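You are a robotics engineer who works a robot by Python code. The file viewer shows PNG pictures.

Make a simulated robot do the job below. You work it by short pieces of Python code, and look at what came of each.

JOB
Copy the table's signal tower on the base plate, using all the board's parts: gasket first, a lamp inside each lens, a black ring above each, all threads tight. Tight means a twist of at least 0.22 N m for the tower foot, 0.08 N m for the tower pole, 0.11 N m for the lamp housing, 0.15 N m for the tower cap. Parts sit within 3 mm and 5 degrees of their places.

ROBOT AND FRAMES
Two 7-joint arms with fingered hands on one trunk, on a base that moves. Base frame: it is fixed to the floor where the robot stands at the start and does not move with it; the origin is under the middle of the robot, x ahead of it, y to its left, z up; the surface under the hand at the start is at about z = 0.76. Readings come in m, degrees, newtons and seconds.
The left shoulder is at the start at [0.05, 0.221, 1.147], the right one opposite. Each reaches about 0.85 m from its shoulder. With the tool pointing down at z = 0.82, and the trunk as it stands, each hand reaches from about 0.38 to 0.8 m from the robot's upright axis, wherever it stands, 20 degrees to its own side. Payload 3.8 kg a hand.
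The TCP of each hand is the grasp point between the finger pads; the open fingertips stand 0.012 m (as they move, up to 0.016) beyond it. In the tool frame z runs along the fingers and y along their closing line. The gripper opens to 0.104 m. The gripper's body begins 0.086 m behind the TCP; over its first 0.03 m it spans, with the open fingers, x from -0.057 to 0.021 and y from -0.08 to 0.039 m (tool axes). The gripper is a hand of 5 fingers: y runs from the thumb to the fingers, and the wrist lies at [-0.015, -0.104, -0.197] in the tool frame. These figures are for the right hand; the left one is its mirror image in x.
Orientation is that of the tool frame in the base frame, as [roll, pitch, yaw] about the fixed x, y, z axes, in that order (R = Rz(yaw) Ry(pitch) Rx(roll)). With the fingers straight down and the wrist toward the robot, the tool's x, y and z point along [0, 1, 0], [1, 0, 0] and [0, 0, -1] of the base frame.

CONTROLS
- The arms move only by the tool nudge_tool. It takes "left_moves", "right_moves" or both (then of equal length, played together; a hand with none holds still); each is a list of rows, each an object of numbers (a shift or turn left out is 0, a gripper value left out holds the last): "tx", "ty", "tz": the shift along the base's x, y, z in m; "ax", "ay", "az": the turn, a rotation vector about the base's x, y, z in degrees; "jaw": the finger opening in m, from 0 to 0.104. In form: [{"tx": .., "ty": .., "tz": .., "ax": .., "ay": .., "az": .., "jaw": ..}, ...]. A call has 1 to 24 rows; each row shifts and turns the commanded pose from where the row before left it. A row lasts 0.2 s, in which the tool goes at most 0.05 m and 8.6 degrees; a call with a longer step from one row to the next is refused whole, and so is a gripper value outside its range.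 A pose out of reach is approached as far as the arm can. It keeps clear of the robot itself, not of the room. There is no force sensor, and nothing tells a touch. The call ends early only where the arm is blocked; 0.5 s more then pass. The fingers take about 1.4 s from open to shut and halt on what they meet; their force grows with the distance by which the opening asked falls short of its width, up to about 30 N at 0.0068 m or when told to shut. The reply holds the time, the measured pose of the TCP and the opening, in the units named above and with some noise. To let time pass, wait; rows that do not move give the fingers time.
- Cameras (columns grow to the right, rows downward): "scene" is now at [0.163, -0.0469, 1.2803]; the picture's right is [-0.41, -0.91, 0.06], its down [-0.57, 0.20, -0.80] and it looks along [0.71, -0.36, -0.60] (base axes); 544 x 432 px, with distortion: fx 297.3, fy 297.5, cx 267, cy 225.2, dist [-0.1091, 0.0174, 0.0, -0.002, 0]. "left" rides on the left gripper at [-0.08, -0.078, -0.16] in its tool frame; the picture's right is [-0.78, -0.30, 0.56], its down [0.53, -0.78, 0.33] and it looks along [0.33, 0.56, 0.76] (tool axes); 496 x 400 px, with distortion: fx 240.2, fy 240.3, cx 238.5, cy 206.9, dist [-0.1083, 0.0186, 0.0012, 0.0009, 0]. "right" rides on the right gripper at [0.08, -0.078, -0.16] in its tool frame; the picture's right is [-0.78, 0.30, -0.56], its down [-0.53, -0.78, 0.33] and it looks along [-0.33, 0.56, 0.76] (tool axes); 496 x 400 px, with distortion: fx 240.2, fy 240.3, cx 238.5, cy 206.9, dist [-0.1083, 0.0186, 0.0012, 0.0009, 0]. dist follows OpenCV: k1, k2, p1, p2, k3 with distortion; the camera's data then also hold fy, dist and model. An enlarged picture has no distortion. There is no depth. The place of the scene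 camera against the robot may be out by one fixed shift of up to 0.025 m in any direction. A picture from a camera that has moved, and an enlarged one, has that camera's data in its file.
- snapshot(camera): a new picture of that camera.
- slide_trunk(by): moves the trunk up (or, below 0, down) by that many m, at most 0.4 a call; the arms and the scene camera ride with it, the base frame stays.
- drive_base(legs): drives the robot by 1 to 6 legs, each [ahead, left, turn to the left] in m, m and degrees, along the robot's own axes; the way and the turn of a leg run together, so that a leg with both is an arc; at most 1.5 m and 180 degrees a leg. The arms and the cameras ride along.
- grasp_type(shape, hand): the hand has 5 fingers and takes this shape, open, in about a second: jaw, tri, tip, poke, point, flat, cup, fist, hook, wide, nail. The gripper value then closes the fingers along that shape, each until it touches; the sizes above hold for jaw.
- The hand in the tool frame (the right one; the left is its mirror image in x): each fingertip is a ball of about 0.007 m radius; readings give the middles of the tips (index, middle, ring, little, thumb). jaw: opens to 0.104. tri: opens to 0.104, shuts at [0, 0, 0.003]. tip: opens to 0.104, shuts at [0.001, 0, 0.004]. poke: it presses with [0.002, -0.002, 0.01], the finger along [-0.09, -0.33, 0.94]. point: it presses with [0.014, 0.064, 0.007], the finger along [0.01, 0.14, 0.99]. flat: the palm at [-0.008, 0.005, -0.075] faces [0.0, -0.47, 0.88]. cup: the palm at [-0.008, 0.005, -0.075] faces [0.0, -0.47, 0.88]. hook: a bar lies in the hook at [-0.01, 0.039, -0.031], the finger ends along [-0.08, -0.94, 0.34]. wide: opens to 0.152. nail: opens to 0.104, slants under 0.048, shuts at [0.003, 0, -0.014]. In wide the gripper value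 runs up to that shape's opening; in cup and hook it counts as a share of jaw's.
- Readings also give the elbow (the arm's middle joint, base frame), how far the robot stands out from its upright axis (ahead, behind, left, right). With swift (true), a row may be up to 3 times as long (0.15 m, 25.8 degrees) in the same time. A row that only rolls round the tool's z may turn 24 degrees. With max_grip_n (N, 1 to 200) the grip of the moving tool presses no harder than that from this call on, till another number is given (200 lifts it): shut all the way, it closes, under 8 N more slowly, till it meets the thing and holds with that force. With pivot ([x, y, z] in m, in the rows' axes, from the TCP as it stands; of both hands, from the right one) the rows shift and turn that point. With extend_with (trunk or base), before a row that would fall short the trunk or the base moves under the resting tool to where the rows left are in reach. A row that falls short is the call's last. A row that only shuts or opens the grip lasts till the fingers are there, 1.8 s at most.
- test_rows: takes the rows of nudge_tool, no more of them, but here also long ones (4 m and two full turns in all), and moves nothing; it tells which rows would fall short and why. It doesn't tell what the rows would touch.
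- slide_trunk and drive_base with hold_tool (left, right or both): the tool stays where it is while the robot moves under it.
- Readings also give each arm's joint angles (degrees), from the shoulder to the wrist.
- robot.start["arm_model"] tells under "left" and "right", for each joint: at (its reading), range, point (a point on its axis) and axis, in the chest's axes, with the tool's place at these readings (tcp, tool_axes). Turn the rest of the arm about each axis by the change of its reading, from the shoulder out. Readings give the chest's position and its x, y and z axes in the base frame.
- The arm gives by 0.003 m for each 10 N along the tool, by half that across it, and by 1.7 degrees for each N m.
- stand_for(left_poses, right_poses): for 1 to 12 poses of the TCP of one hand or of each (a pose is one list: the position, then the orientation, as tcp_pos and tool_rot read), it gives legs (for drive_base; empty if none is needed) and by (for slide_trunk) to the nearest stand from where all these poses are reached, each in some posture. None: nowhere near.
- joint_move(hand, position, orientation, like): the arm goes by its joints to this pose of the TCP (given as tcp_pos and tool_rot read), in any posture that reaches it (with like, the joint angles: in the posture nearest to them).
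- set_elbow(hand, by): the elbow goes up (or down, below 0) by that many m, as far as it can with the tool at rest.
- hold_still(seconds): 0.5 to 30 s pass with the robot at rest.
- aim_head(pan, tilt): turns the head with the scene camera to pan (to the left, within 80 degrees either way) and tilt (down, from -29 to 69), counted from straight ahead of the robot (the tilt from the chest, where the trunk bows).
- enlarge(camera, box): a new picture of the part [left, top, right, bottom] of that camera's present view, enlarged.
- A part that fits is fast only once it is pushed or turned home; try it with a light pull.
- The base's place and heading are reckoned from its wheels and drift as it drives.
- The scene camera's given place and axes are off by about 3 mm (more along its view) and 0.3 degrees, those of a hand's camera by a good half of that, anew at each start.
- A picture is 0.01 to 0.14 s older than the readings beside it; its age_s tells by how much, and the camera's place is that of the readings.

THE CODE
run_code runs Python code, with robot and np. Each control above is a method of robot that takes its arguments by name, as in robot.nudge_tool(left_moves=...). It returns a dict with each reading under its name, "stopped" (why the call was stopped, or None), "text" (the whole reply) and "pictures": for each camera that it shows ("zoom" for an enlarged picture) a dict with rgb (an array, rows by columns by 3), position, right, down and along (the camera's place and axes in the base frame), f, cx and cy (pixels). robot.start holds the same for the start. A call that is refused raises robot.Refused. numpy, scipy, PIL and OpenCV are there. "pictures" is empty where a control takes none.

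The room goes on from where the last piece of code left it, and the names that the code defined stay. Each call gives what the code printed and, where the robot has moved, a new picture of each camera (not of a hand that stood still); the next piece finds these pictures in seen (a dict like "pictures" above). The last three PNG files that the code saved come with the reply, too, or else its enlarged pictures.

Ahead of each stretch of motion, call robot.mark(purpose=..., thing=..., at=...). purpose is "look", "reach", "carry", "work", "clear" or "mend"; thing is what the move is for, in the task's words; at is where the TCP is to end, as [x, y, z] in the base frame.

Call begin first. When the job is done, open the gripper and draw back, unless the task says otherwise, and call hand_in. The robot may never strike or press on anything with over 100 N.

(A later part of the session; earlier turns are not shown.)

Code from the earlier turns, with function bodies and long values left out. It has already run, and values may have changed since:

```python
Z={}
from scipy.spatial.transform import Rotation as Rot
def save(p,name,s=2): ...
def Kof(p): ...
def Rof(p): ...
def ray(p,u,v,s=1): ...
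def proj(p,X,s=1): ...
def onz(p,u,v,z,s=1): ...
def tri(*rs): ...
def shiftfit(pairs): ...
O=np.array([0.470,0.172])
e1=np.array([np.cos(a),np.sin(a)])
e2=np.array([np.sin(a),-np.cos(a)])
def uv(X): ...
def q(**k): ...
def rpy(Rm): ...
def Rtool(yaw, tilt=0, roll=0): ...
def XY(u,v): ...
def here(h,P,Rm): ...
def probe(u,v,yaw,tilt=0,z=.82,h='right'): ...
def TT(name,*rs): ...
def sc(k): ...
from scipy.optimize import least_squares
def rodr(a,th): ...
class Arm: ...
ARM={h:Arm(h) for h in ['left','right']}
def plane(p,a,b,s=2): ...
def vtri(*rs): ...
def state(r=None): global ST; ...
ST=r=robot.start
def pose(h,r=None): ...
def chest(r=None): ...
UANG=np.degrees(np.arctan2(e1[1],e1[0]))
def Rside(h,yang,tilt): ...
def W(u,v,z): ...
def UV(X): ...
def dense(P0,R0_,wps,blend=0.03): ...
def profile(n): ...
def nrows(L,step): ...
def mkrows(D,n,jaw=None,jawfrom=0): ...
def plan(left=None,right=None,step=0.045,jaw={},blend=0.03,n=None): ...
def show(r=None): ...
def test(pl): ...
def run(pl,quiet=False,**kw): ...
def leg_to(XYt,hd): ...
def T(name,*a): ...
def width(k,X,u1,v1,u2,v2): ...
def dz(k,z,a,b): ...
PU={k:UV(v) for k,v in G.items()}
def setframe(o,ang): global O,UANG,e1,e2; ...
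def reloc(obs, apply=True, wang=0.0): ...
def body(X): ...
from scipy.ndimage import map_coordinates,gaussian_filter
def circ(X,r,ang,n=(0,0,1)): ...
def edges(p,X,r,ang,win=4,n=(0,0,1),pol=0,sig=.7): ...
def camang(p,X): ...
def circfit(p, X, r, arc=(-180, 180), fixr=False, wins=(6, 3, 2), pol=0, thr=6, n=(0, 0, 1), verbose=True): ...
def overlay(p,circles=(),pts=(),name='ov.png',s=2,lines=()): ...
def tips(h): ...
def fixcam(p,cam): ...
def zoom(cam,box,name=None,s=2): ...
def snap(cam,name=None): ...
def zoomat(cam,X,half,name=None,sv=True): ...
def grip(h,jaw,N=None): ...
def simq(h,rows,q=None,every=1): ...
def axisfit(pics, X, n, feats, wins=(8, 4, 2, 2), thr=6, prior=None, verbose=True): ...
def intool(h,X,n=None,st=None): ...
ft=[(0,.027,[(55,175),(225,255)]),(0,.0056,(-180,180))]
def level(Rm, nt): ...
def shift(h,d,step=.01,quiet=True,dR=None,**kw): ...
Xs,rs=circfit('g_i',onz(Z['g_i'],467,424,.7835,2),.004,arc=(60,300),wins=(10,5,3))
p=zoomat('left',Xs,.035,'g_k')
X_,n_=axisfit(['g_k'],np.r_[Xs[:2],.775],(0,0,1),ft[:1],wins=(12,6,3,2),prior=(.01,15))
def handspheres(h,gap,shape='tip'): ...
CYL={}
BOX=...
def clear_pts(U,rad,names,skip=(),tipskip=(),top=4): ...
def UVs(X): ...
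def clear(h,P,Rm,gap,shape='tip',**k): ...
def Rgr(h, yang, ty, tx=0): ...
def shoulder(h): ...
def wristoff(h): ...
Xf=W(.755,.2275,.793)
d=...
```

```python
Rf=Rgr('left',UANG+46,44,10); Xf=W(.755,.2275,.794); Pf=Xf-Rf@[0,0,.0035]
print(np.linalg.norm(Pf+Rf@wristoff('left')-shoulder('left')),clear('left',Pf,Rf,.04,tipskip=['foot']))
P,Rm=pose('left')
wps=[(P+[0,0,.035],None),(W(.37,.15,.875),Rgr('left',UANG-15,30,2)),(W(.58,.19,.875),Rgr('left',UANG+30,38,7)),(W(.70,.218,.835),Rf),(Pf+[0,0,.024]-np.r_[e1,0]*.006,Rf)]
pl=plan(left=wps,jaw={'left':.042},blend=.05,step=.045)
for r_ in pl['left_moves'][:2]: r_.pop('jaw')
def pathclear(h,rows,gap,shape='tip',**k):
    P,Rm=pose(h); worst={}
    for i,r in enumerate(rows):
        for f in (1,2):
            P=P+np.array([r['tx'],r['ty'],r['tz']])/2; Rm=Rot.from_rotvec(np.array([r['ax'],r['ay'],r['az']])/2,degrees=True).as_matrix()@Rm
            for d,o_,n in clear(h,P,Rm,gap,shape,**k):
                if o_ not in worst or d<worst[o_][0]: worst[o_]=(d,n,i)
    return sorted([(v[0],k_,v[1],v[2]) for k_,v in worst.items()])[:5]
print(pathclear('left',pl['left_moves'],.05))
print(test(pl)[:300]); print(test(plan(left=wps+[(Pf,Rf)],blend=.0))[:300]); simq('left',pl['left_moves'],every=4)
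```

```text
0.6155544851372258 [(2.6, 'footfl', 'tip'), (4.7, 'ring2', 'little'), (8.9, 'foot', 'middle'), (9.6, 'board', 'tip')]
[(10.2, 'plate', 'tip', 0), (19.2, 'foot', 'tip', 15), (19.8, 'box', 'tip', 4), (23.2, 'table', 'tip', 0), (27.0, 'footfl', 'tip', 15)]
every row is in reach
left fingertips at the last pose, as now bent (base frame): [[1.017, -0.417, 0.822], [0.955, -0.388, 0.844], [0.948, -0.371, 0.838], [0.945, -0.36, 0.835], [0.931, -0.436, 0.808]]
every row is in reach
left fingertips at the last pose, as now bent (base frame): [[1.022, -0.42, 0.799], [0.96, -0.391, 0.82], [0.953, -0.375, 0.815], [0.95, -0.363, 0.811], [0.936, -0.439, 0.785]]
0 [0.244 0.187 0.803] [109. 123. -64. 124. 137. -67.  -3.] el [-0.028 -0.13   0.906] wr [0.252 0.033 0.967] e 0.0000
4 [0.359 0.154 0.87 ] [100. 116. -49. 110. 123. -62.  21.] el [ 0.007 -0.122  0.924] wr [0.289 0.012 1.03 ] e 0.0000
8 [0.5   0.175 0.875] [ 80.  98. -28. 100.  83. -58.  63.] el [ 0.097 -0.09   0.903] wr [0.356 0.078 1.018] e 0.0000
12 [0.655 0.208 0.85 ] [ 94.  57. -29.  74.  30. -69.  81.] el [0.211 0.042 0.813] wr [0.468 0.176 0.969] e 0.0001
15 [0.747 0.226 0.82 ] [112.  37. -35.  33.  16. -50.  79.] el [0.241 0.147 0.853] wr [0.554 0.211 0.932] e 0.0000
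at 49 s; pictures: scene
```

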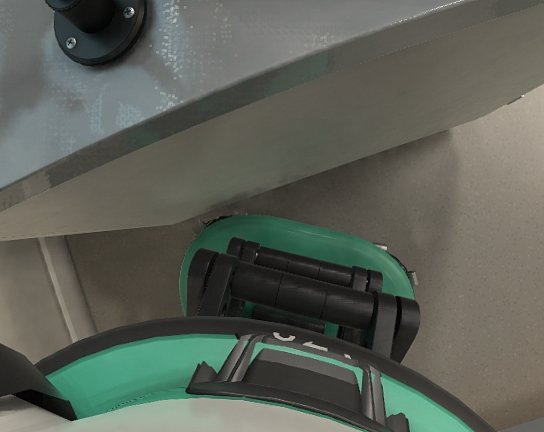

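```python
def elbowq(h,dz,q=None):
    q=np.array(ST[h+'_joint angles']) if q is None else q.copy(); Pc,Rc=chest(); A_=ARM[h]; p0,r0,PP,_=A_.fk(q,True); z0=(Rc@PP[3])[2]
    for i in range(200):
        p,r_,PP,AA=A_.fk(q,True); J=np.vstack([np.cross(AA,p-PP).T,AA.T]); nv=np.linalg.svd(J)[2][-1]
        g=(Rc@(A_.fk(q+nv*.5,True)[2][3]-PP[3]))[2]; e=z0+dz-(Rc@PP[3])[2]
        if abs(e)<.002 or abs(g)<1e-5: break
        q,_=A_.ik(p0,r0,q+nv*np.sign(g*e)*1.0,margin=0)
    return q
def armpath(h,rows,q=None,Pc=None,Rc=None,start=None):
    P,Rm=start or pose(h); q=np.array(ST[h+'_joint angles']) if q is None else q
    if Pc is None: Pc,Rc=chest()
    p0,r0=ARM[h].fk(q); off=P-(Pc+Rc@p0); out=[]
    for r in rows:
        for f in (1,2):
            P=P+np.array([r['tx'],r['ty'],r['tz']])/2; Rm=Rot.from_rotvec(np.array([r['ax'],r['ay'],r['az']])/2,degrees=True).as_matrix()@Rm
            q,e=ARM[h].ik(Rc.T@(P-off-Pc),Rc.T@Rm,q,margin=0); PP=ARM[h].fk(q,True)[2]; out.append((q,e,Pc+PP@Rc.T))
    return out
def armspheres(PP):
    S,E,Wr=PP[1],PP[3],PP[5]; C=[(S,.095,'shoulder'),(E,.068,'elbow'),(Wr,.055,'wr')]
    C+=[(S+(E-S)*t,.05,'upper') for t in np.linspace(.2,.8,6)]+[(E+(Wr-E)*t,.04,'fore') for t in np.linspace(.15,.85,8)]
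    return np.array([c[0] for c in C]),np.array([c[1] for c in C]),[c[2] for c in C]
def armclear(h,rows,q=None,skip=(),**k):
    out=armpath(h,rows,q,**k); worst={}
    for i,(q_,e,PP) in enumerate(out):
        X,rad,names=armspheres(PP)
        for d,o_,n in clear_pts(UVs(X),rad,names,skip=skip,top=5):
            if (o_) not in worst or d<worst[o_][0]: worst[o_]=(d,n,i//2)
    Q=np.array([o[0] for o in out]); lim=np.minimum(Q-ARM[h].rng[:,0],ARM[h].rng[:,1]-Q).min(0)
    return sorted([(v[0],k_,v[1],v[2]) for k_,v in worst.items()])[:4],'maxerr %.4f'%max(o[1] for o in out),'lim',lim.round(0).tolist(),'q',Q[-1].round(0).tolist(),'el',UV(out[-1][2][3]).round(3).tolist()
for nm,wp in dict(a=wps,b=[(P+[0,0,.035],None),(W(.37,.15,.875),Rgr('left',UANG-15,26,0)),(W(.58,.19,.875),Rgr('left',UANG+25,26,0)),(W(.68,.215,.845),Rgr('left',UANG+35,30,4)),(Pf+[0,0,.024]-np.r_[e1,0]*.006,Rf)],
   c=[(P+[0,0,.035],None),(W(.37,.15,.875),Rgr('left',UANG-30,28,0)),(W(.58,.19,.875),Rgr('left',UANG+5,32,4)),(W(.68,.215,.845),Rgr('left',UANG+28,38,8)),(Pf+[0,0,.024]-np.r_[e1,0]*.006,Rf)]).items():
    pl_=plan(left=wp,blend=.05)
    for dz_ in [0,.05]: print(nm,dz_,armclear('left',pl_['left_moves'],elbowq('left',dz_)))
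```

```text
a 0 ([(-17.9, 'plate', 'elbow', 13), (-9.9, 'table', 'elbow', 13), (8.7, 'box', 'fore', 14), (81.5, 'model', 'shoulder', 0)], 'maxerr 0.0002', 'lim', [57.0, 24.0, 81.0, 19.0, 27.0, 43.0, 87.0], 'q', [113.0, 38.0, -38.0, 33.0, 18.0, -50.0, 80.0], 'el', [0.24, 0.144, 0.855])
a 0.05 ([(23.6, 'table', 'shoulder', 0), (40.7, 'screen', 'elbow', 8), (43.0, 'box', 'wr', 15), (81.5, 'model', 'shoulder', 0)], 'maxerr 0.0002', 'lim', [32.0, 0.0, 90.0, 19.0, 17.0, 54.0, 53.0], 'q', [-34.0, 147.0, 18.0, 33.0, 110.0, -28.0, 97.0], 'el', [0.23, 0.154, 0.947])
b 0 ([(10.1, 'plate', 'elbow', 12), (13.6, 'table', 'elbow', 9), (14.7, 'box', 'fore', 15), (81.5, 'model', 'shoulder', 0)], 'maxerr 0.0002', 'lim', [57.0, 24.0, 81.0, 19.0, 27.0, 26.0, 92.0], 'q', [113.0, 38.0, -38.0, 33.0, 18.0, -50.0, 80.0], 'el', [0.241, 0.144, 0.855])
b 0.05 ([(23.6, 'table', 'shoulder', 0), (43.0, 'box', 'wr', 15), (48.6, 'screen', 'elbow', 8), (81.5, 'model', 'shoulder', 0)], 'maxerr 0.0002', 'lim', [32.0, 0.0, 90.0, 19.0, 17.0, 54.0, 75.0], 'q', [-34.0, 147.0, 17.0, 33.0, 110.0, -28.0, 97.0], 'el', [0.23, 0.155, 0.948])
c 0 ([(11.4, 'plate', 'elbow', 13), (19.6, 'box', 'fore', 15), (22.7, 'table', 'elbow', 13), (81.5, 'model', 'shoulder', 0)], 'maxerr 0.0002', 'lim', [54.0, 24.0, 81.0, 19.0, 27.0, 41.0, 88.0], 'q', [116.0, 41.0, -51.0, 33.0, 27.0, -49.0, 84.0], 'el', [0.24, 0.136, 0.864])
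c 0.05 ([(23.6, 'table', 'shoulder', 0), (42.9, 'box', 'wr', 15), (81.5, 'model', 'shoulder', 0), (84.4, 'turn', 'wr', 15)], 'maxerr 0.0002', 'lim', [32.0, 0.0, 90.0, 19.0, 17.0, 50.0, 75.0], 'q', [-34.0, 147.0, 17.0, 33.0, 110.0, -28.0, 97.0], 'el', [0.23, 0.154, 0.948])
at 49 s; pictures: none, as the robot has not moved
```

```python
wpc=[(P+[0,0,.035],None),(W(.37,.15,.875),Rgr('left',UANG-35,28,0)),(W(.58,.19,.88),Rgr('left',UANG-8,31,3)),(W(.68,.215,.85),Rgr('left',UANG+15,37,7)),(Pf+[0,0,.024]-np.r_[e1,0]*.006,Rf)]
pl=plan(left=wpc,jaw={'left':.042},blend=.05)
for r_ in pl['left_moves'][:2]: r_.pop('jaw')
print(armclear('left',pl['left_moves'])); print(pathclear('left',pl['left_moves'],.05)); t=test(pl); print(t[:100]); print(len(pl['left_moves']))
robot.mark(purpose='reach',thing='tower foot',at=list(Pf))
if t.startswith('every'):
    r=run({'left_moves':pl['left_moves'][:11]})
    rest={'left_moves':pl['left_moves'][11:]}; ac=armclear('left',rest['left_moves']); print(ac)
    if ac[0][0][0]>8: r=run(rest)
p=zoomat('left',Xf,.05,'f_a')
```

```text
([(21.0, 'plate', 'elbow', 15), (22.0, 'box', 'fore', 17), (23.6, 'table', 'shoulder', 0), (81.5, 'model', 'shoulder', 0)], 'maxerr 0.0001', 'lim', [52.0, 24.0, 81.0, 19.0, 27.0, 36.0, 87.0], 'q', [118.0, 41.0, -57.0, 33.0, 31.0, -48.0, 85.0], 'el', [0.24, 0.134, 0.868])
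[(9.8, 'plate', 'tip', 0), (19.2, 'foot', 'tip', 17), (21.6, 'box', 'tip', 3), (22.8, 'table', 'tip', 0), (27.0, 'footfl', 'tip', 17)]
every row is in reach
left fingertips at the last pose, as now bent (base frame): [[1.017, -0.417, 0
18
left uvz [0.6193 0.1992 0.8639] rot [175.5, 33.0, 54.1] gap 0.0417 q [115.3, 62.4, -46.9, 53.5, 78.6, -69.0, 26.5] elbow [0.211  0.0314 0.8681]
right uvz [-0.1093  0.8403  0.8654] rot [179.9, 0.0, 24.7] gap 0.1036 q [86.7, 122.9, -28.1, 126.2, 112.8, -67.6, 18.2] elbow [-0.5081  0.6954  0.9734]
t 51.4 base uv [-0.3005  0.2695] hd -65.2 chest [0.1253, 0.0116, 0.8883] pitch 31.1 trunk [0.002, 0.458] out [0.786, 0.362, 0.633, 0.548] stopped None
([(22.7, 'box', 'fore', 6), (25.0, 'plate', 'elbow', 4), (25.1, 'table', 'shoulder', 0), (81.1, 'model', 'shoulder', 0)], 'maxerr 0.0000', 'lim', [52.0, 64.0, 87.0, 29.0, 88.0, 49.0, 88.0], 'q', [118.0, 41.0, -60.0, 31.0, 35.0, -47.0, 84.0], 'el', [0.24, 0.135, 0.872])
left uvz [0.7474 0.2238 0.8165] rot [166.6, 42.9, 92.6] gap 0.0416 q [117.5, 41.5, -57.8, 32.3, 31.9, -47.8, 84.8] elbow [0.2386 0.1336 0.8675]
right uvz [-0.1093  0.8403  0.865 ] rot [179.9, -0.1, 24.7] gap 0.1036 q [86.7, 122.9, -28.2, 126.2, 112.8, -67.6, 18.2] elbow [-0.5081  0.6954  0.9734]
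t 54.1 base uv [-0.3005  0.2695] hd -65.2 chest [0.1253, 0.0116, 0.8883] pitch 31.1 trunk [0.002, 0.458] out [0.891, 0.362, 0.634, 0.548] stopped None
at 54 s; pictures: scene, left, f_a.png
```

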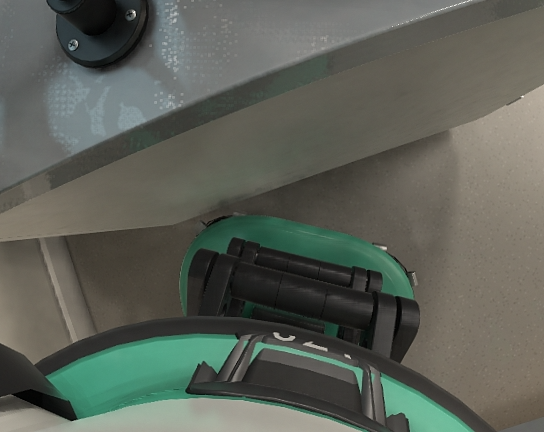

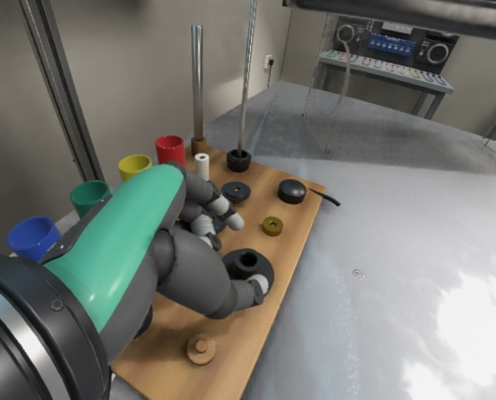

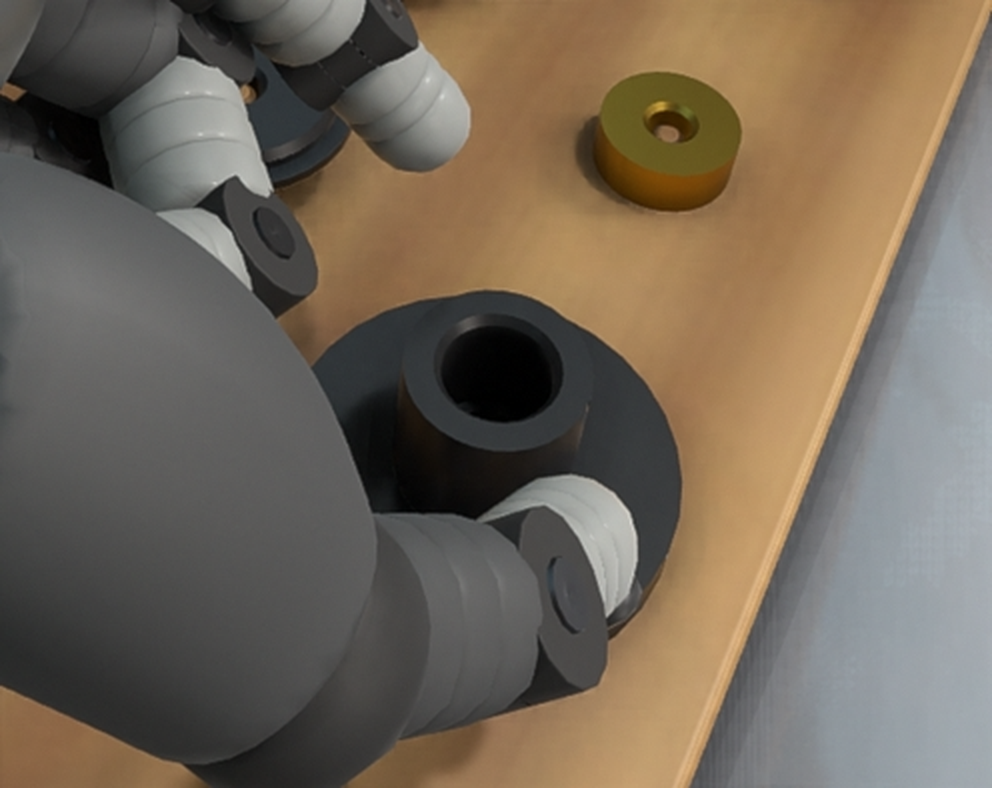

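```python
Xb,rb=circfit('f_a',onz(Z['f_a'],497,369,.8007,2),.0117,arc=[(-80,80),(160,200)],wins=(5,3,2))
Xb2,rb2=circfit('f_a',Xb,.008,wins=(4,2))
Xfl,rfl=circfit('f_a',Xb-[0,0,.022],.027,arc=[(75,150),(205,240)],fixr=True)
overlay('f_a',[(Xb,rb),(Xb2,rb2),(Xfl,rfl)],tips('left')[[0,4]])
zoom('left',[150,0,360,200],'f_far'); snap('left','f_full');
```

```text
circle [0.7531 0.2278 0.8007] dia 23.76 n 44 mad 0.02
circle [0.7532 0.2278 0.8007] dia 16.12 n 81 mad 0.03
circle [0.7537 0.2276 0.7787] dia 54.00 n 28 mad 0.05
at 54 s; pictures: ov.png, f_far.png, f_full.png
```

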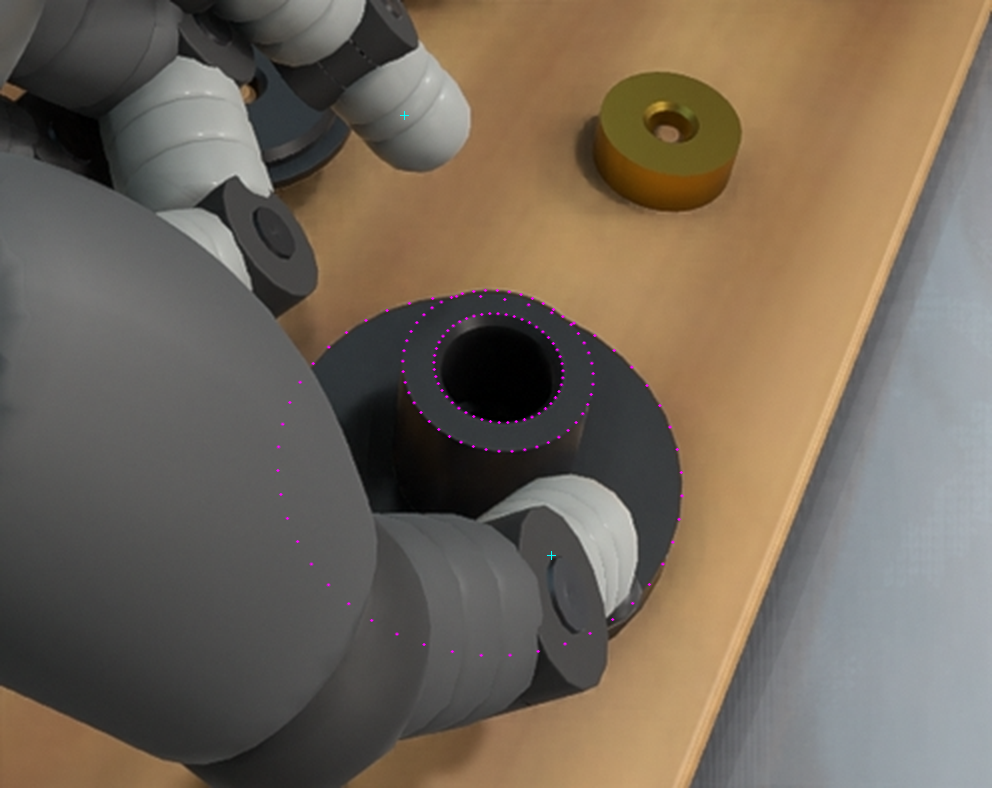

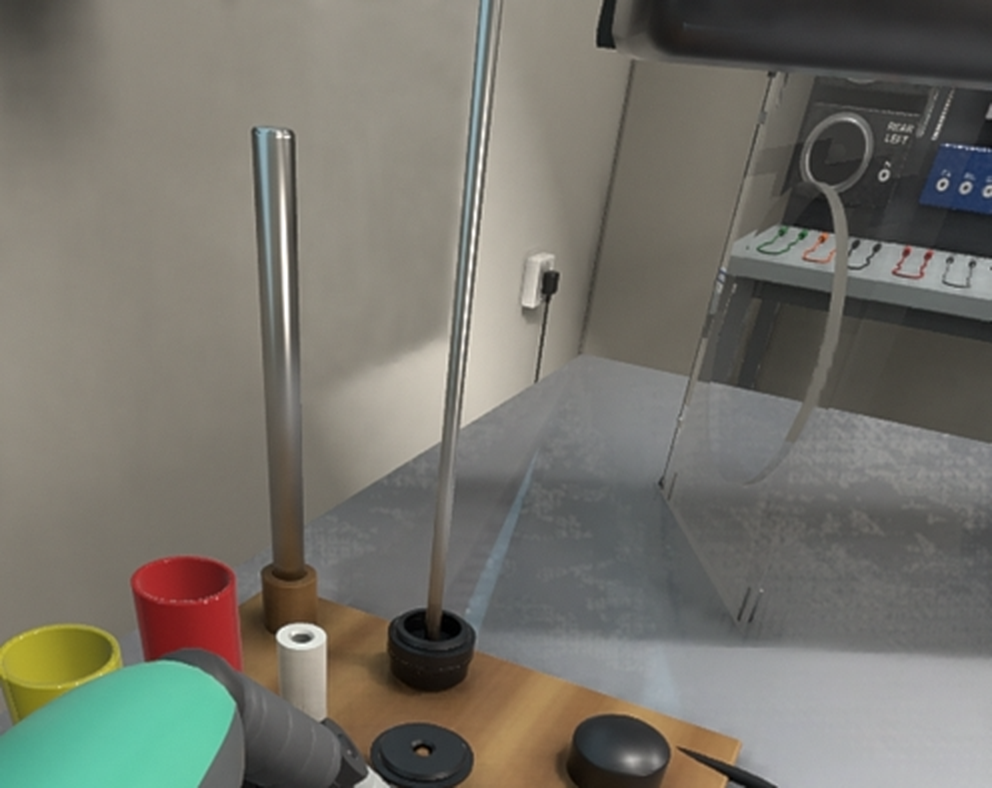

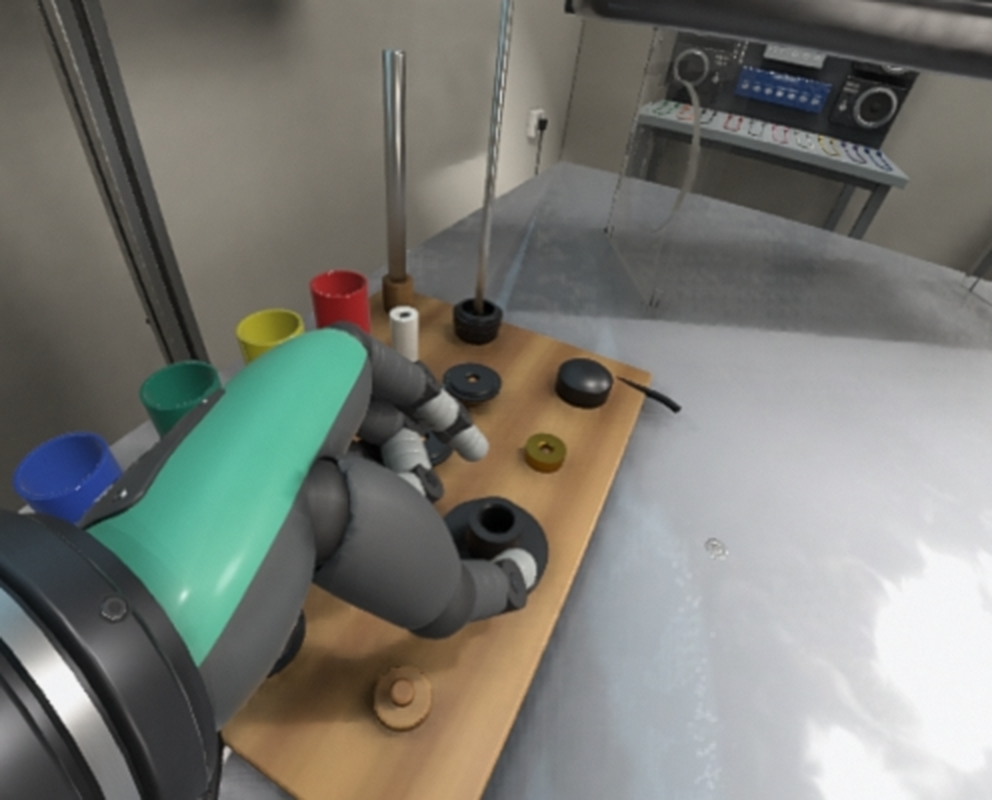

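```python
P,Rm=pose('left'); Pf=np.r_[Xb[:2],.7945]-Rm@[0,0,.0035]
pl=plan(left=[(np.r_[Pf[:2],P[2]-.008],None),(Pf,None)],step=.01,blend=.006); print(test(pl)[:80],clear('left',Pf,Rm,.042,tipskip=['foot']))
run(pl,quiet=True); print(UV(pose('left')[0]),UV(Pf))
p=zoomat('left',Xb,.04,'f_b',sv=False)
Xb,rb=circfit(p,Xb,.008,wins=(10,4,2)); print(intool('left',Xb)[0],intool('left',Xb-[0,0,.0062])[0])
overlay(p,[(Xb,rb)],tips('left')[[0,4]])
```

```text
every row is in reach
left fingertips at the last pose, as now bent (base frame) [(3.3, 'footfl', 'tip'), (5.5, 'ring2', 'little'), (9.9, 'foot', 'middle'), (10.0, 'board', 'tip')]
[0.7508 0.2253 0.7975] [0.7511 0.2264 0.797 ]
circle [0.7532 0.2279 0.8007] dia 16.11 n 77 mad 0.03
[-0.0047  0.0003  0.0001] [-0.0005 -0.0007  0.0045]
at 55 s; pictures: scene, left, ov.png
```

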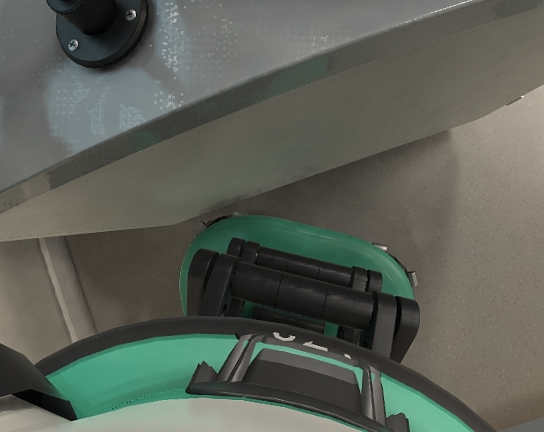

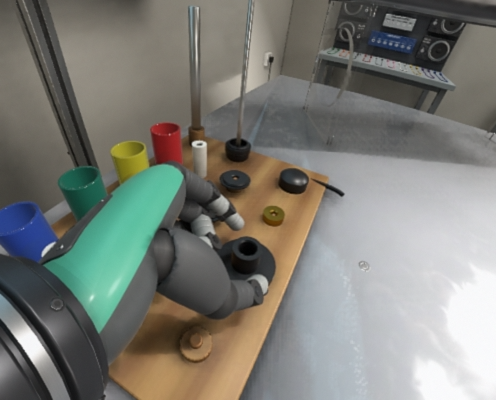

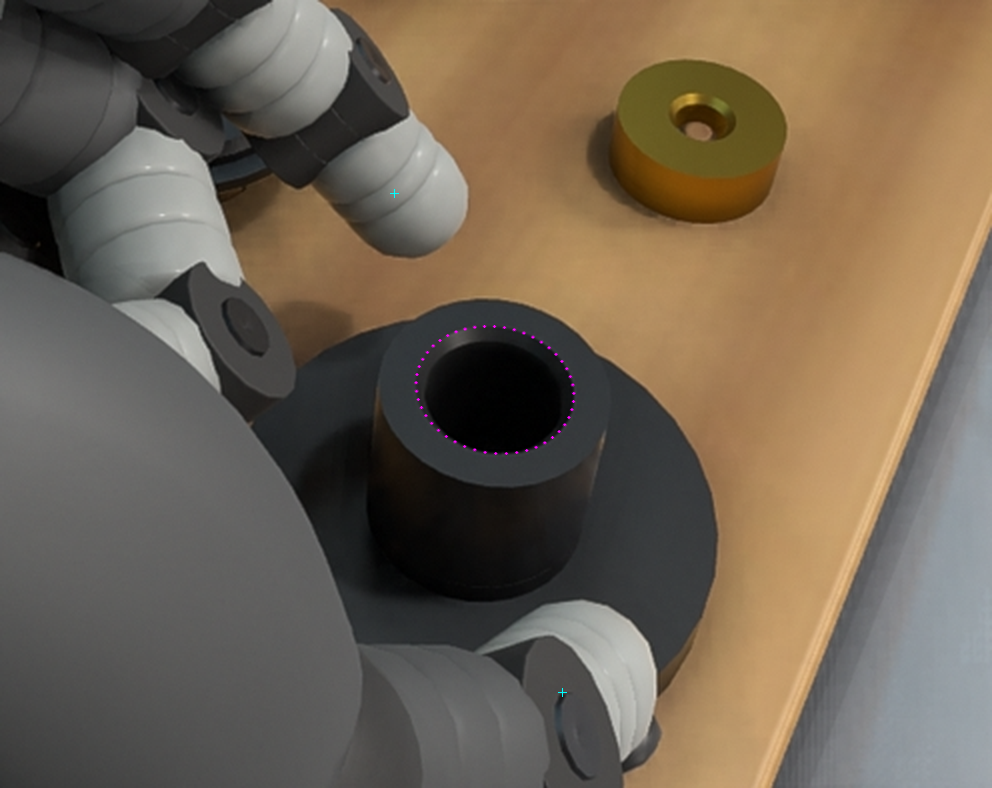

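```python
grip('left',0,14)
ff=[(0,.008,(-180,180)),(0,.0119,[(-70,70),(160,200)]),(-.022,.027,[(75,140),(225,250)])]
p=zoomat('left',Xb,.04,'f_c',sv=False); X_,n_=axisfit([p],Xb,(0,0,1),ff,wins=(8,4,2,2),prior=(.005,10)); print(intool('left',X_,n_))
robot.mark(purpose='carry',thing='tower foot',at=list(W(.243,.187,.80)))
hf,nf=intool('left',X_,n_)
shift('left',[0,0,.022],step=.007,quiet=False)
P,Rm=pose('left'); p=zoomat('left',P+Rm@hf,.04,'f_d',sv=False); X_,n_=axisfit([p],P+Rm@hf,Rm@nf,ff,wins=(14,8,4,2,2),prior=(.005,10)); print(intool('left',X_,n_))
overlay(p,[(X_+n_*f[0],f[1],n_) for f in ff],tips('left')[[0,4]])
```

```text
left gap 0.0208 tips [[0.0001, 0.0163, 0.0037], [0.0088, -0.0041, -0.0486], [-0.0014, -0.0169, 0.0029]] None
axisfit [0.7528 0.229  0.8007] tilt(u,v) deg [-1.4  1. ] n 120 mad px 0.23
(array([-0.0055, -0.0011,  0.0002]), array([-0.6813,  0.1381, -0.7189]))
left uvz [0.7509 0.2283 0.8189] rot [166.8, 43.0, 92.8] gap 0.0192 q [118.9, 38.8, -56.9, 27.6, 31.5, -46.4, 82.8] elbow [0.2397 0.1488 0.8762]
right uvz [-0.1093  0.8405  0.8649] rot [179.9, -0.1, 24.7] gap 0.1036 q [86.7, 122.9, -28.2, 126.2, 112.8, -67.6, 18.2] elbow [-0.5081  0.6954  0.9734]
t 57.9 base uv [-0.3005  0.2695] hd -65.2 chest [0.1252, 0.0115, 0.8883] pitch 31.1 trunk [0.002, 0.458] out [0.892, 0.362, 0.632, 0.548] stopped None
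axisfit [0.7525 0.2321 0.822 ] tilt(u,v) deg [-2.1  2.3] n 121 mad px 0.22
(array([-0.005 , -0.0011,  0.0002]), array([-0.6893,  0.1132, -0.7156]))
at 58 s; pictures: scene, left, ov.png
```

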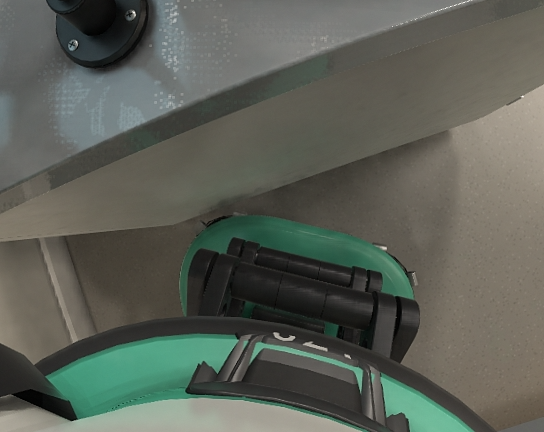

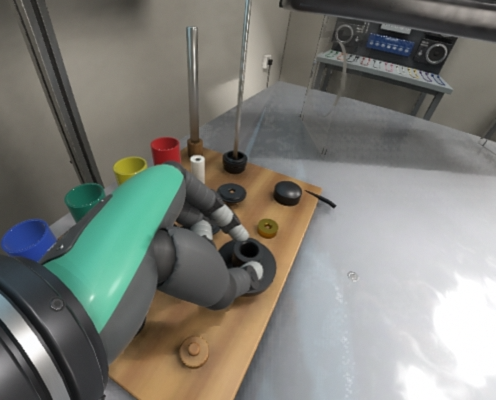

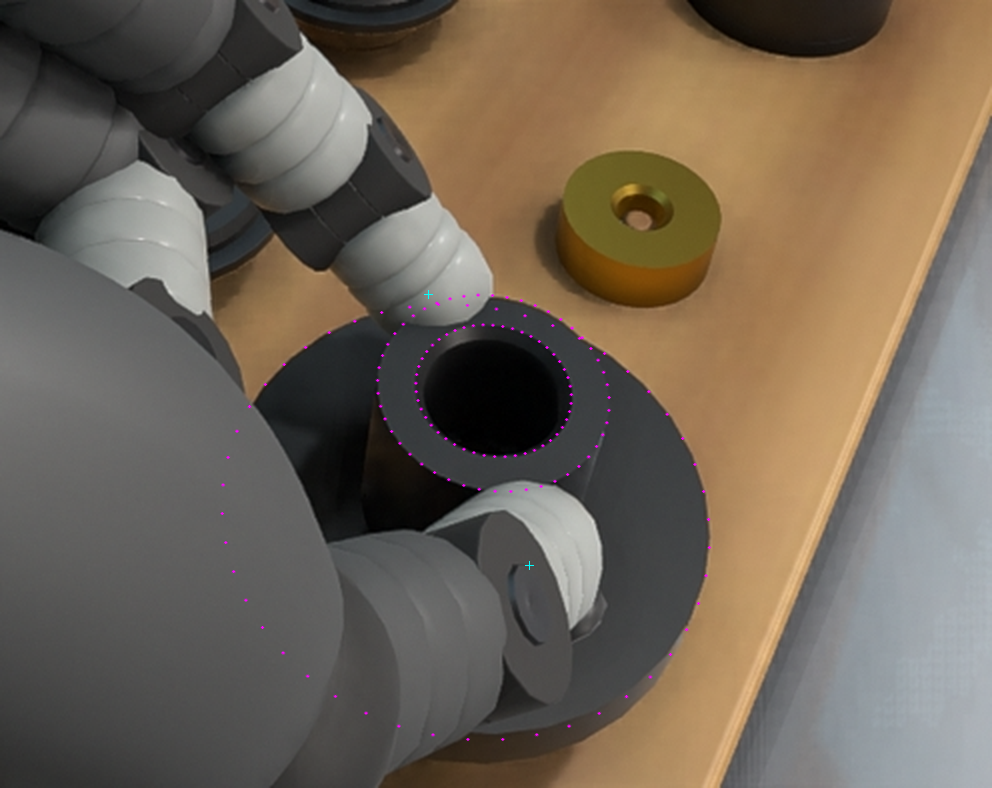

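```python
hf,nf=intool('left',X_,n_)
def chestm(lift,bu,bv,phi):
    # lift relative to the start height; phi: heading to the right of +u
    p=np.radians(np.clip(8.1-lift*102.2,0,40)); hd=UANG-phi; Rz=Rot.from_euler('z',hd,degrees=True).as_matrix()
    return W(bu,bv,0)+Rz@np.array([-.0304+.289*np.sin(p),0,1.1516-.289*np.cos(np.radians(8.1))+lift+.289*np.cos(p)]),Rz@Rot.from_euler('y',p).as_matrix()
def stance():
    b=ST['robot x, y, heading']; return (-.225+ST['trunk travel left (down, up)'][0]*-1,*uv(b[:2]),UANG-b[2])
print(stance(),chestm(*stance())[0],chest()[0])
def selfclear(h,PP,P,Rm,Pc,Rc):
    # crude: elbow, forearm and hand against chest and head
    X,rad,names=armspheres(PP); m=[i for i,n in enumerate(names) if n in('elbow','wr','fore')]
    Pn,r2,_=handspheres(h,.03); X=np.vstack([X[m],P+Pn@Rm.T]); rad=np.r_[rad[m],r2]; L=(X-Pc)@Rc
    dh=np.linalg.norm(L-[.04,0,.2],axis=1)-.125-rad
    dd=np.abs(L-[0,0,-.15])-[.12,.16,.22]; dc=np.linalg.norm(np.maximum(dd,0),axis=1)+np.minimum(dd.max(1),0)-rad
    return round(float(min(dh.min(),dc.min()))*1000,1)
def sweep(h,X,Rfun,yangs,st,q0,tool=(0,0,.0035),skip=(),gap=.03,shape='tip'):
    Pc,Rc=chestm(*st); q=np.array(q0,float); out=[]
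    for ya in yangs:
        Rm=Rfun(UANG+ya); P=X-Rm@np.array(tool); q,e=ARM[h].ik(Rc.T@(P-Pc),Rc.T@Rm,q,margin=1,it=100)
        PP=Pc+ARM[h].fk(q,True)[2]@Rc.T; Xa,rad,names=armspheres(PP)
        c=clear_pts(UVs(Xa),rad,names,skip=skip,top=1)[0]; ch=clear(h,P,Rm,gap,shape,skip=tuple(skip)+('plate','table'),top=1)[0]
        out.append((ya,e,q.copy(),min(c,ch),selfclear(h,PP,P,Rm,Pc,Rc),UV(PP[3])))
    return out
def prs(out):
    for ya,e,q,c,sc_,el in out: print('  ',ya,'e%.3f'%e,q.round(0),c,sc_,el.round(2))
st=stance(); Xt=W(.243,.187,.796)
for lift in [-.224,-.12,0]:
    print('lift',lift,'held grasp'); s_=(lift,)+st[1:]
    q0=[100,90,-50,110,90,-70,30]
    prs(sweep('left',Xt,lambda y:Rgr('left',y,44,10),range(0,-140,-20),s_,q0)); prs(sweep('left',Xt,lambda y:Rgr('left',y,44,10),range(20,100,20),s_,q0))
```

```text
(-0.227, np.float64(-0.30050074444426705), np.float64(0.2694728915306841), np.float64(31.49336587663676)) [0.1236 0.0112 0.8854] [0.1252 0.0115 0.8883]
lift -0.224 held grasp
   0 e0.029 [121. 146. -79. 143. 120. -38.  29.] (27.0, 'table', 'shoulder') 171.6 [-0.15 -0.12  0.87]
   -20 e0.000 [130. 140. -85. 137. 129. -49.  10.] (27.0, 'table', 'shoulder') 202.0 [-0.12 -0.12  0.84]
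   -40 e0.000 [136. 128. -90. 124. 139. -65.  -6.] (27.0, 'table', 'shoulder') 242.4 [-0.05 -0.13  0.83]
   -60 e0.000 [138. 115. -95. 111. 146. -79. -19.] (27.0, 'table', 'shoulder') 259.8 [ 0.01 -0.12  0.84]
   -80 e0.000 [139. 101. -99. 100. 151. -93. -30.] (27.0, 'table', 'shoulder') 259.1 [ 0.08 -0.1   0.86]
   -100 e0.000 [ 138.   89. -101.   92.  154. -106.  -41.] (8.3, 'box', 'palm') 251.3 [ 0.13 -0.07  0.87]
   -120 e0.001 [ 169.   73. -142.   87.  160. -114.  -59.] (0.9, 'box', 'wrist') 240.9 [ 0.16 -0.03  0.93]
   20 e0.077 [135. 139. -80. 143.  93. -55.  63.] (27.0, 'table', 'shoulder') 135.1 [-0.11 -0.12  0.82]
   40 e0.110 [ 169.  112.  -99.  143.   68. -100.  101.] (19.1, 'table', 'upper') 75.1 [ 0.05 -0.11  0.81]
   60 e0.097 [  21.  114.   32.  143.   76. -114.  161.] (-7.7, 'turn', 'wr') 22.4 [ 0.12 -0.04  1.  ]
   80 e0.070 [  28.  122.   23.  143.   84. -114.  171.] (-28.7, 'model', 'wrist') 28.3 [ 0.1  -0.03  1.03]
lift -0.12 held grasp
   0 e0.003 [ 105.  134. -109.  143.   60.  -11.   65.] (82.6, 'screen', 'elbow') 181.9 [-0.13 -0.15  1.01]
   -20 e0.000 [ 46. 129. -70. 131.  52.  27.  84.] (-61.5, 'screen', 'elbow') 224.2 [-0.02 -0.1   1.15]
   -40 e0.000 [ 30. 125. -55. 116.  32.  45.  97.] (-59.6, 'screen', 'elbow') 253.0 [ 0.03 -0.08  1.15]
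   -60 e0.000 [ 17. 118. -38. 102.  15.  61. 104.] (-30.0, 'screen', 'elbow') 263.4 [ 0.07 -0.07  1.12]
   -80 e0.000 [ -3. 110. -11.  90.  -2.  77. 110.] (15.2, 'screen', 'elbow') 270.1 [ 0.11 -0.06  1.08]
   -100 e0.000 [-29. 117.  14.  79.  -6.  92. 103.] (8.3, 'box', 'palm') 253.0 [ 0.15 -0.02  1.07]
   -120 e0.000 [-40. 128.  21.  72.  -9. 103.  92.] (0.9, 'box', 'wrist') 229.4 [0.17 0.04 1.07]
   20 e0.049 [ 123.  136. -125.  143.   26.  -25.   97.] (70.5, 'plate', 'wr') 151.2 [-0.14 -0.15  0.94]
   40 e0.083 [ 133.  114. -146.  143.  -12.  -65.  145.] (33.0, 'plate', 'wr') 95.6 [-0.02 -0.14  0.94]
   60 e0.057 [ 108.   77. -115.  143.   17. -114.  171.] (-3.0, 'model', 'wr') 77.8 [ 0.13 -0.05  0.99]
   80 e0.063 [  94.   84.  -93.  143.   27. -114.  171.] (-28.7, 'model', 'wrist') 111.3 [ 0.11 -0.08  0.98]
lift 0 held grasp
   0 e0.000 [ 110.  107. -146.  121.  -49.  -17.  169.] (-15.4, 'screen', 'elbow') 229.8 [-0.05 -0.17  1.11]
   -20 e0.000 [ 115.  104. -146.  109.    9.   14.  105.] (-14.7, 'screen', 'elbow') 266.6 [-0.03 -0.16  1.11]
   -40 e0.000 [ 105.   90. -138.   94.    4.   37.  108.] (-34.5, 'screen', 'elbow') 285.4 [ 0.03 -0.13  1.13]
   -60 e0.000 [ 102.   76. -139.   77.    4.   59.  104.] (-38.1, 'screen', 'elbow') 271.9 [ 0.08 -0.08  1.13]
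   -80 e0.000 [  96.   61. -138.   60.    3.   79.   99.] (8.9, 'screen', 'elbow') 249.3 [ 0.12 -0.02  1.12]
   -100 e0.000 [  89.   46. -137.   39.   -0.   98.   91.] (8.3, 'box', 'palm') 223.4 [0.14 0.05 1.09]
   -120 e0.005 [  84.   31. -146.   21.   -0.  114.   80.] (0.9, 'box', 'wrist') 196.1 [0.14 0.12 1.06]
   20 e0.000 [ 103.   97. -146.  129.  -32.  -50.  167.] (-28.3, 'screen', 'elbow') 172.2 [-0.01 -0.15  1.12]
   40 e0.000 [ 55.  83. -99. 132. -17. -79. 171.] (-8.5, 'screen', 'elbow') 130.5 [ 0.04 -0.12  1.1 ]
   60 e0.000 [  39.   70.  -76.  128.   -8. -103.  171.] (25.7, 'model', 'wr') 131.0 [ 0.06 -0.08  1.04]
   80 e0.000 [   6.   37.  -31.  119.  -32. -114.  147.] (-36.1, 'model', 'wr') 119.9 [-0.04 -0.02  0.9 ]
at 58 s; pictures: none, as the robot has not moved
```

```python
def ranges(h,X,Rfun,st,mid,q0s,minc=8,lo=-260,hi=200,**k):
    res=[]
    for q0 in q0s:
        o0=sweep(h,X,Rfun,[mid],st,q0,**k)[0]
        if o0[1]>1e-3: continue
        ends=[]
        for ys in (range(mid,lo,-10),range(mid,hi,10)):
            last=None;why=''
            q=o0[2]
            for ya in ys:
                o=sweep(h,X,Rfun,[ya],st,q,**k)[0]
                if o[1]>1e-3: why='ik';break
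                if o[3][0]<minc: why=o[3][1]+'/'+o[3][2];break
                if o[4]<15: why='self';break
                if np.abs(o[2]-q).max()>30 and ya!=mid: why='jump';break
                last=ya;q=o[2]
            ends.append((last,why))
        res.append((ends,o0[2].round(0).tolist()))
    return res
for lift in [-.224,-.15,-.08,0]:
    for ty,tx in [(0,0),(0,-12),(15,-8)]:
        s_=(lift,)+st[1:]
        print(lift,ty,tx,ranges('left',Xt,lambda y:Rgr('left',y,ty,tx),s_,-40,[[100,90,-50,110,90,-70,30],[60,60,-50,110,70,-80,30]]))
```

```text
-0.224 0 0 [([(-150, 'ik'), (-40, 'ik')], [108.0, 125.0, -51.0, 141.0, 109.0, -65.0, 13.0]), ([(-150, 'ik'), (-40, 'ik')], [91.0, 136.0, -42.0, 141.0, 119.0, -52.0, 7.0])]
-0.224 0 -12 [([(-150, 'jump'), (120, 'ik')], [105.0, 112.0, -46.0, 134.0, 107.0, -82.0, 19.0]), ([(-150, 'jump'), (120, 'ik')], [82.0, 126.0, -31.0, 134.0, 117.0, -67.0, 13.0])]
-0.224 15 -8 [([(-130, 'jump'), (0, 'ik')], [104.0, 120.0, -53.0, 130.0, 120.0, -71.0, 12.0]), ([(-130, 'jump'), (0, 'ik')], [85.0, 130.0, -42.0, 130.0, 132.0, -60.0, 3.0])]
-0.15 0 0 [([(-230, 'turn/wr'), (-40, 'ik')], [91.0, 121.0, -66.0, 142.0, 89.0, -48.0, 19.0]), ([(None, 'screen/elbow'), (None, 'screen/elbow')], [68.0, 130.0, -50.0, 142.0, 98.0, -34.0, 18.0])]
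-0.15 0 -12 [([(-240, 'ik'), (50, 'jump')], [90.0, 110.0, -60.0, 135.0, 92.0, -67.0, 21.0]), ([(-240, 'ik'), (-30, 'screen/elbow')], [64.0, 119.0, -40.0, 135.0, 100.0, -54.0, 19.0])]
-0.15 15 -8 [([(-210, 'turn/wr'), (-10, 'ik')], [91.0, 116.0, -66.0, 130.0, 109.0, -55.0, 11.0]), ([(-210, 'turn/wr'), (-40, 'screen/elbow')], [66.0, 123.0, -50.0, 130.0, 121.0, -44.0, 4.0])]
-0.08 0 0 [([(None, 'screen/elbow'), (None, 'screen/elbow')], [78.0, 110.0, -77.0, 136.0, 68.0, -39.0, 30.0]), ([(None, 'screen/elbow'), (None, 'screen/elbow')], [47.0, 116.0, -52.0, 136.0, 68.0, -28.0, 38.0])]
-0.08 0 -12 [([(-240, 'ik'), (90, 'ik')], [77.0, 101.0, -71.0, 130.0, 78.0, -57.0, 25.0]), ([(None, 'screen/elbow'), (None, 'screen/elbow')], [48.0, 105.0, -45.0, 130.0, 81.0, -50.0, 27.0])]
-0.08 15 -8 [([(-210, 'turn/wr'), (-40, 'screen/elbow')], [79.0, 106.0, -77.0, 124.0, 98.0, -44.0, 12.0]), ([(None, 'screen/elbow'), (None, 'screen/elbow')], [46.0, 111.0, -50.0, 124.0, 108.0, -34.0, 9.0])]
0 0 0 [([(None, 'screen/elbow'), (None, 'screen/elbow')], [70.0, 95.0, -91.0, 123.0, 49.0, -33.0, 41.0]), ([(None, 'screen/elbow'), (None, 'screen/elbow')], [34.0, 96.0, -56.0, 123.0, 48.0, -31.0, 45.0])]
0 0 -12 [([(None, 'screen/elbow'), (None, 'screen/elbow')], [68.0, 88.0, -83.0, 117.0, 66.0, -48.0, 29.0]), ([(None, 'screen/elbow'), (None, 'screen/elbow')], [38.0, 88.0, -52.0, 117.0, 65.0, -49.0, 29.0])]
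0 15 -8 [([(None, 'screen/elbow'), (None, 'screen/elbow')], [70.0, 92.0, -88.0, 112.0, 90.0, -34.0, 13.0]), ([(None, 'screen/elbow'), (None, 'screen/elbow')], [33.0, 93.0, -51.0, 112.0, 91.0, -33.0, 13.0])]
at 58 s; pictures: none, as the robot has not moved
```

```python
Rl=level(pose('left')[1],nf)
def yangof(Rm): return (np.degrees(np.arctan2(Rm[1,1],Rm[0,1]))-UANG+180)%360-180
def atyang(Rm,ya): return Rot.from_euler('z',ya-yangof(Rm),degrees=True).as_matrix()@Rm
print(yangof(Rl))
Rp=atyang(Rl,-25); Pp=W(.2425,.1875,.827)-Rp@hf
wp=[(W(.68,.215,.865),atyang(Rl,20)),(W(.58,.19,.895),atyang(Rl,-5)),(W(.36,.17,.895),atyang(Rl,-25)),(Pp,Rp)]
pl=plan(left=wp,blend=.05,step=.04)
print(len(pl['left_moves']),armclear('left',pl['left_moves'])); print(pathclear('left',pl['left_moves'],.02,skip=['foot','footfl'])); t=test(pl); print(t[:100])
```

```text
45.61750517928408
18 ([(20.3, 'plate', 'elbow', 2), (25.0, 'box', 'fore', 0), (25.1, 'table', 'shoulder', 0), (81.0, 'model', 'shoulder', 0)], 'maxerr 0.0002', 'lim', [52.0, 9.0, 78.0, 12.0, 14.0, 49.0, 90.0], 'q', [108.0, 138.0, -69.0, 132.0, 150.0, -48.0, -2.0], 'el', [-0.104, -0.124, 0.922])
[(29.9, 'ring2', 'little', 0), (32.0, 'lamp2', 'little', 0), (35.2, 'ring1', 'little', 0), (36.3, 'board', 'tip', 0), (37.9, 'lamp1', 'palm', 0)]
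every row is in reach
left fingertips at the last pose, as now bent (base frame): [[0.582, -0.127, 0
at 58 s; pictures: scene
```

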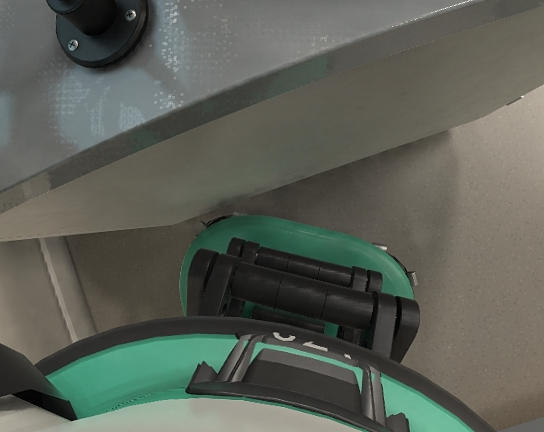

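```python
robot.mark(purpose='carry',thing='tower foot',at=list(W(.243,.187,.80)))
run(pl)
PLANG=np.degrees(np.arctan2(*(PU['pc2']-PU['pc1'])[:2][::-1]))  # in (u,v)
def platefit(pics,c,ang=None,z=.7717,half=.0702,wins=(10,5,2),thr=5,fit_z=False,verbose=True):
    pics=[Z[p] if isinstance(p,str) else p for p in pics]; x=np.r_[c[:2],PLANG if ang is None else ang,z]
    def pts(x,t):
        a_=np.radians(x[2]); f1=e1*np.cos(a_)+e2*np.sin(a_); f2=-e1*np.sin(a_)+e2*np.cos(a_); out=[];tg=[];nr=[]
        for A_,B_ in [(f1,f2),(f2,-f1),(-f1,-f2),(-f2,f1)]:
            out.append(np.c_[x[:2]+half*A_+np.outer(t*half,B_),np.full(len(t),x[3])]); tg+= [np.r_[B_,0]]*len(t); nr+=[np.r_[A_,0]]*len(t)
        return np.vstack(out),np.array(tg),np.array(nr)
    t=np.linspace(-.94,.94,40)
    for win in wins:
        obs=[]
        for p in pics:
            img=gaussian_filter(p['rgb'].astype(float),(.7,.7,0)); X,tg,nr=pts(x,t); c_=proj(p,X); d=proj(p,X+tg*1e-3)-c_; d/=np.linalg.norm(d,axis=1)[:,None]; nn=np.c_[d[:,1],-d[:,0]]
            back=((p['position']-X)*nr).sum(1)<0
            tt=np.arange(-win,win+.01,.25); S=c_[:,None]+nn[:,None]*tt[None,:,None]
            V=np.stack([map_coordinates(img[...,k],[S[...,1],S[...,0]],order=1,mode='nearest') for k in range(3)],-1); g=np.linalg.norm(V[:,4:]-V[:,:-4],axis=2); j=g.argmax(1)
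            m=back&(g.max(1)>thr)&(j>0)&(j<g.shape[1]-1)&(c_[:,0]>3)&(c_[:,0]<img.shape[1]-3)&(c_[:,1]>3)&(c_[:,1]<img.shape[0]-3)
            obs.append((p,m,(c_+nn*tt[2:-2][j][:,None])[m],nn[m]))
        def f(y):
            X=pts(np.r_[y[:3],y[3] if fit_z else z],t)[0]
            return np.concatenate([((proj(p,X[m])-E)*nn).sum(1) for p,m,E,nn in obs if m.sum()]+[[(y[3]-z)*100]])
        s=least_squares(f,x,loss='cauchy',f_scale=.5,x_scale=[.001,.001,.3,.001]); x=s.x
    if verbose: print('plate',uv(x[:2]),'ang %.2f z %.4f'%(x[2],x[3]),'n',len(s.fun),'mad %.2f'%np.median(abs(s.fun)))
    return x,pts(x,t[::3])[0]
P,Rm=pose('left'); p=zoomat('left',P+Rm@hf,.04,'f_e',sv=False); X_,n_=axisfit([p],P+Rm@hf,Rm@nf,ff,wins=(14,8,4,2,2),prior=(.005,10)); print(intool('left',X_,n_))
overlay(p,[(X_+n_*f[0],f[1],n_) for f in ff],[W(.2425,.1875,.784)])
p=zoomat('left',W(.2425,.1875,.773),.1,'f_f',sv=False); xp,pp=platefit([p],XY(.2425,.1875),wins=(12,6,3,2)); overlay(p,[],pp,'ov2.png')
```

```text
left uvz [0.2469 0.1838 0.8274] rot [171.4, 44.0, 25.7] gap 0.0193 q [118.3, 135.6, -73.1, 131.8, 140.9, -52.7, 7.0] elbow [-0.0952 -0.1277  0.8833]
right uvz [-0.1095  0.8403  0.8652] rot [179.9, -0.1, 24.7] gap 0.1036 q [86.8, 122.9, -28.1, 126.1, 112.9, -67.7, 18.2] elbow [-0.5067  0.6971  0.9728]
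t 61.9 base uv [-0.3005  0.2695] hd -65.2 chest [0.1252, 0.0116, 0.8879] pitch 31.1 trunk [0.002, 0.458] out [0.537, 0.362, 0.55, 0.548] stopped None
axisfit [0.2446 0.1861 0.8307] tilt(u,v) deg [-0.7 -0.1] n 120 mad px 0.20
(array([-0.0045, -0.0008, -0.0003]), array([-0.6979,  0.0954, -0.7098]))
plate [0.2452 0.1878] ang 66.35 z 0.7717 n 75 mad 0.24
at 62 s; pictures: scene, left, ov.png, ov2.png
```

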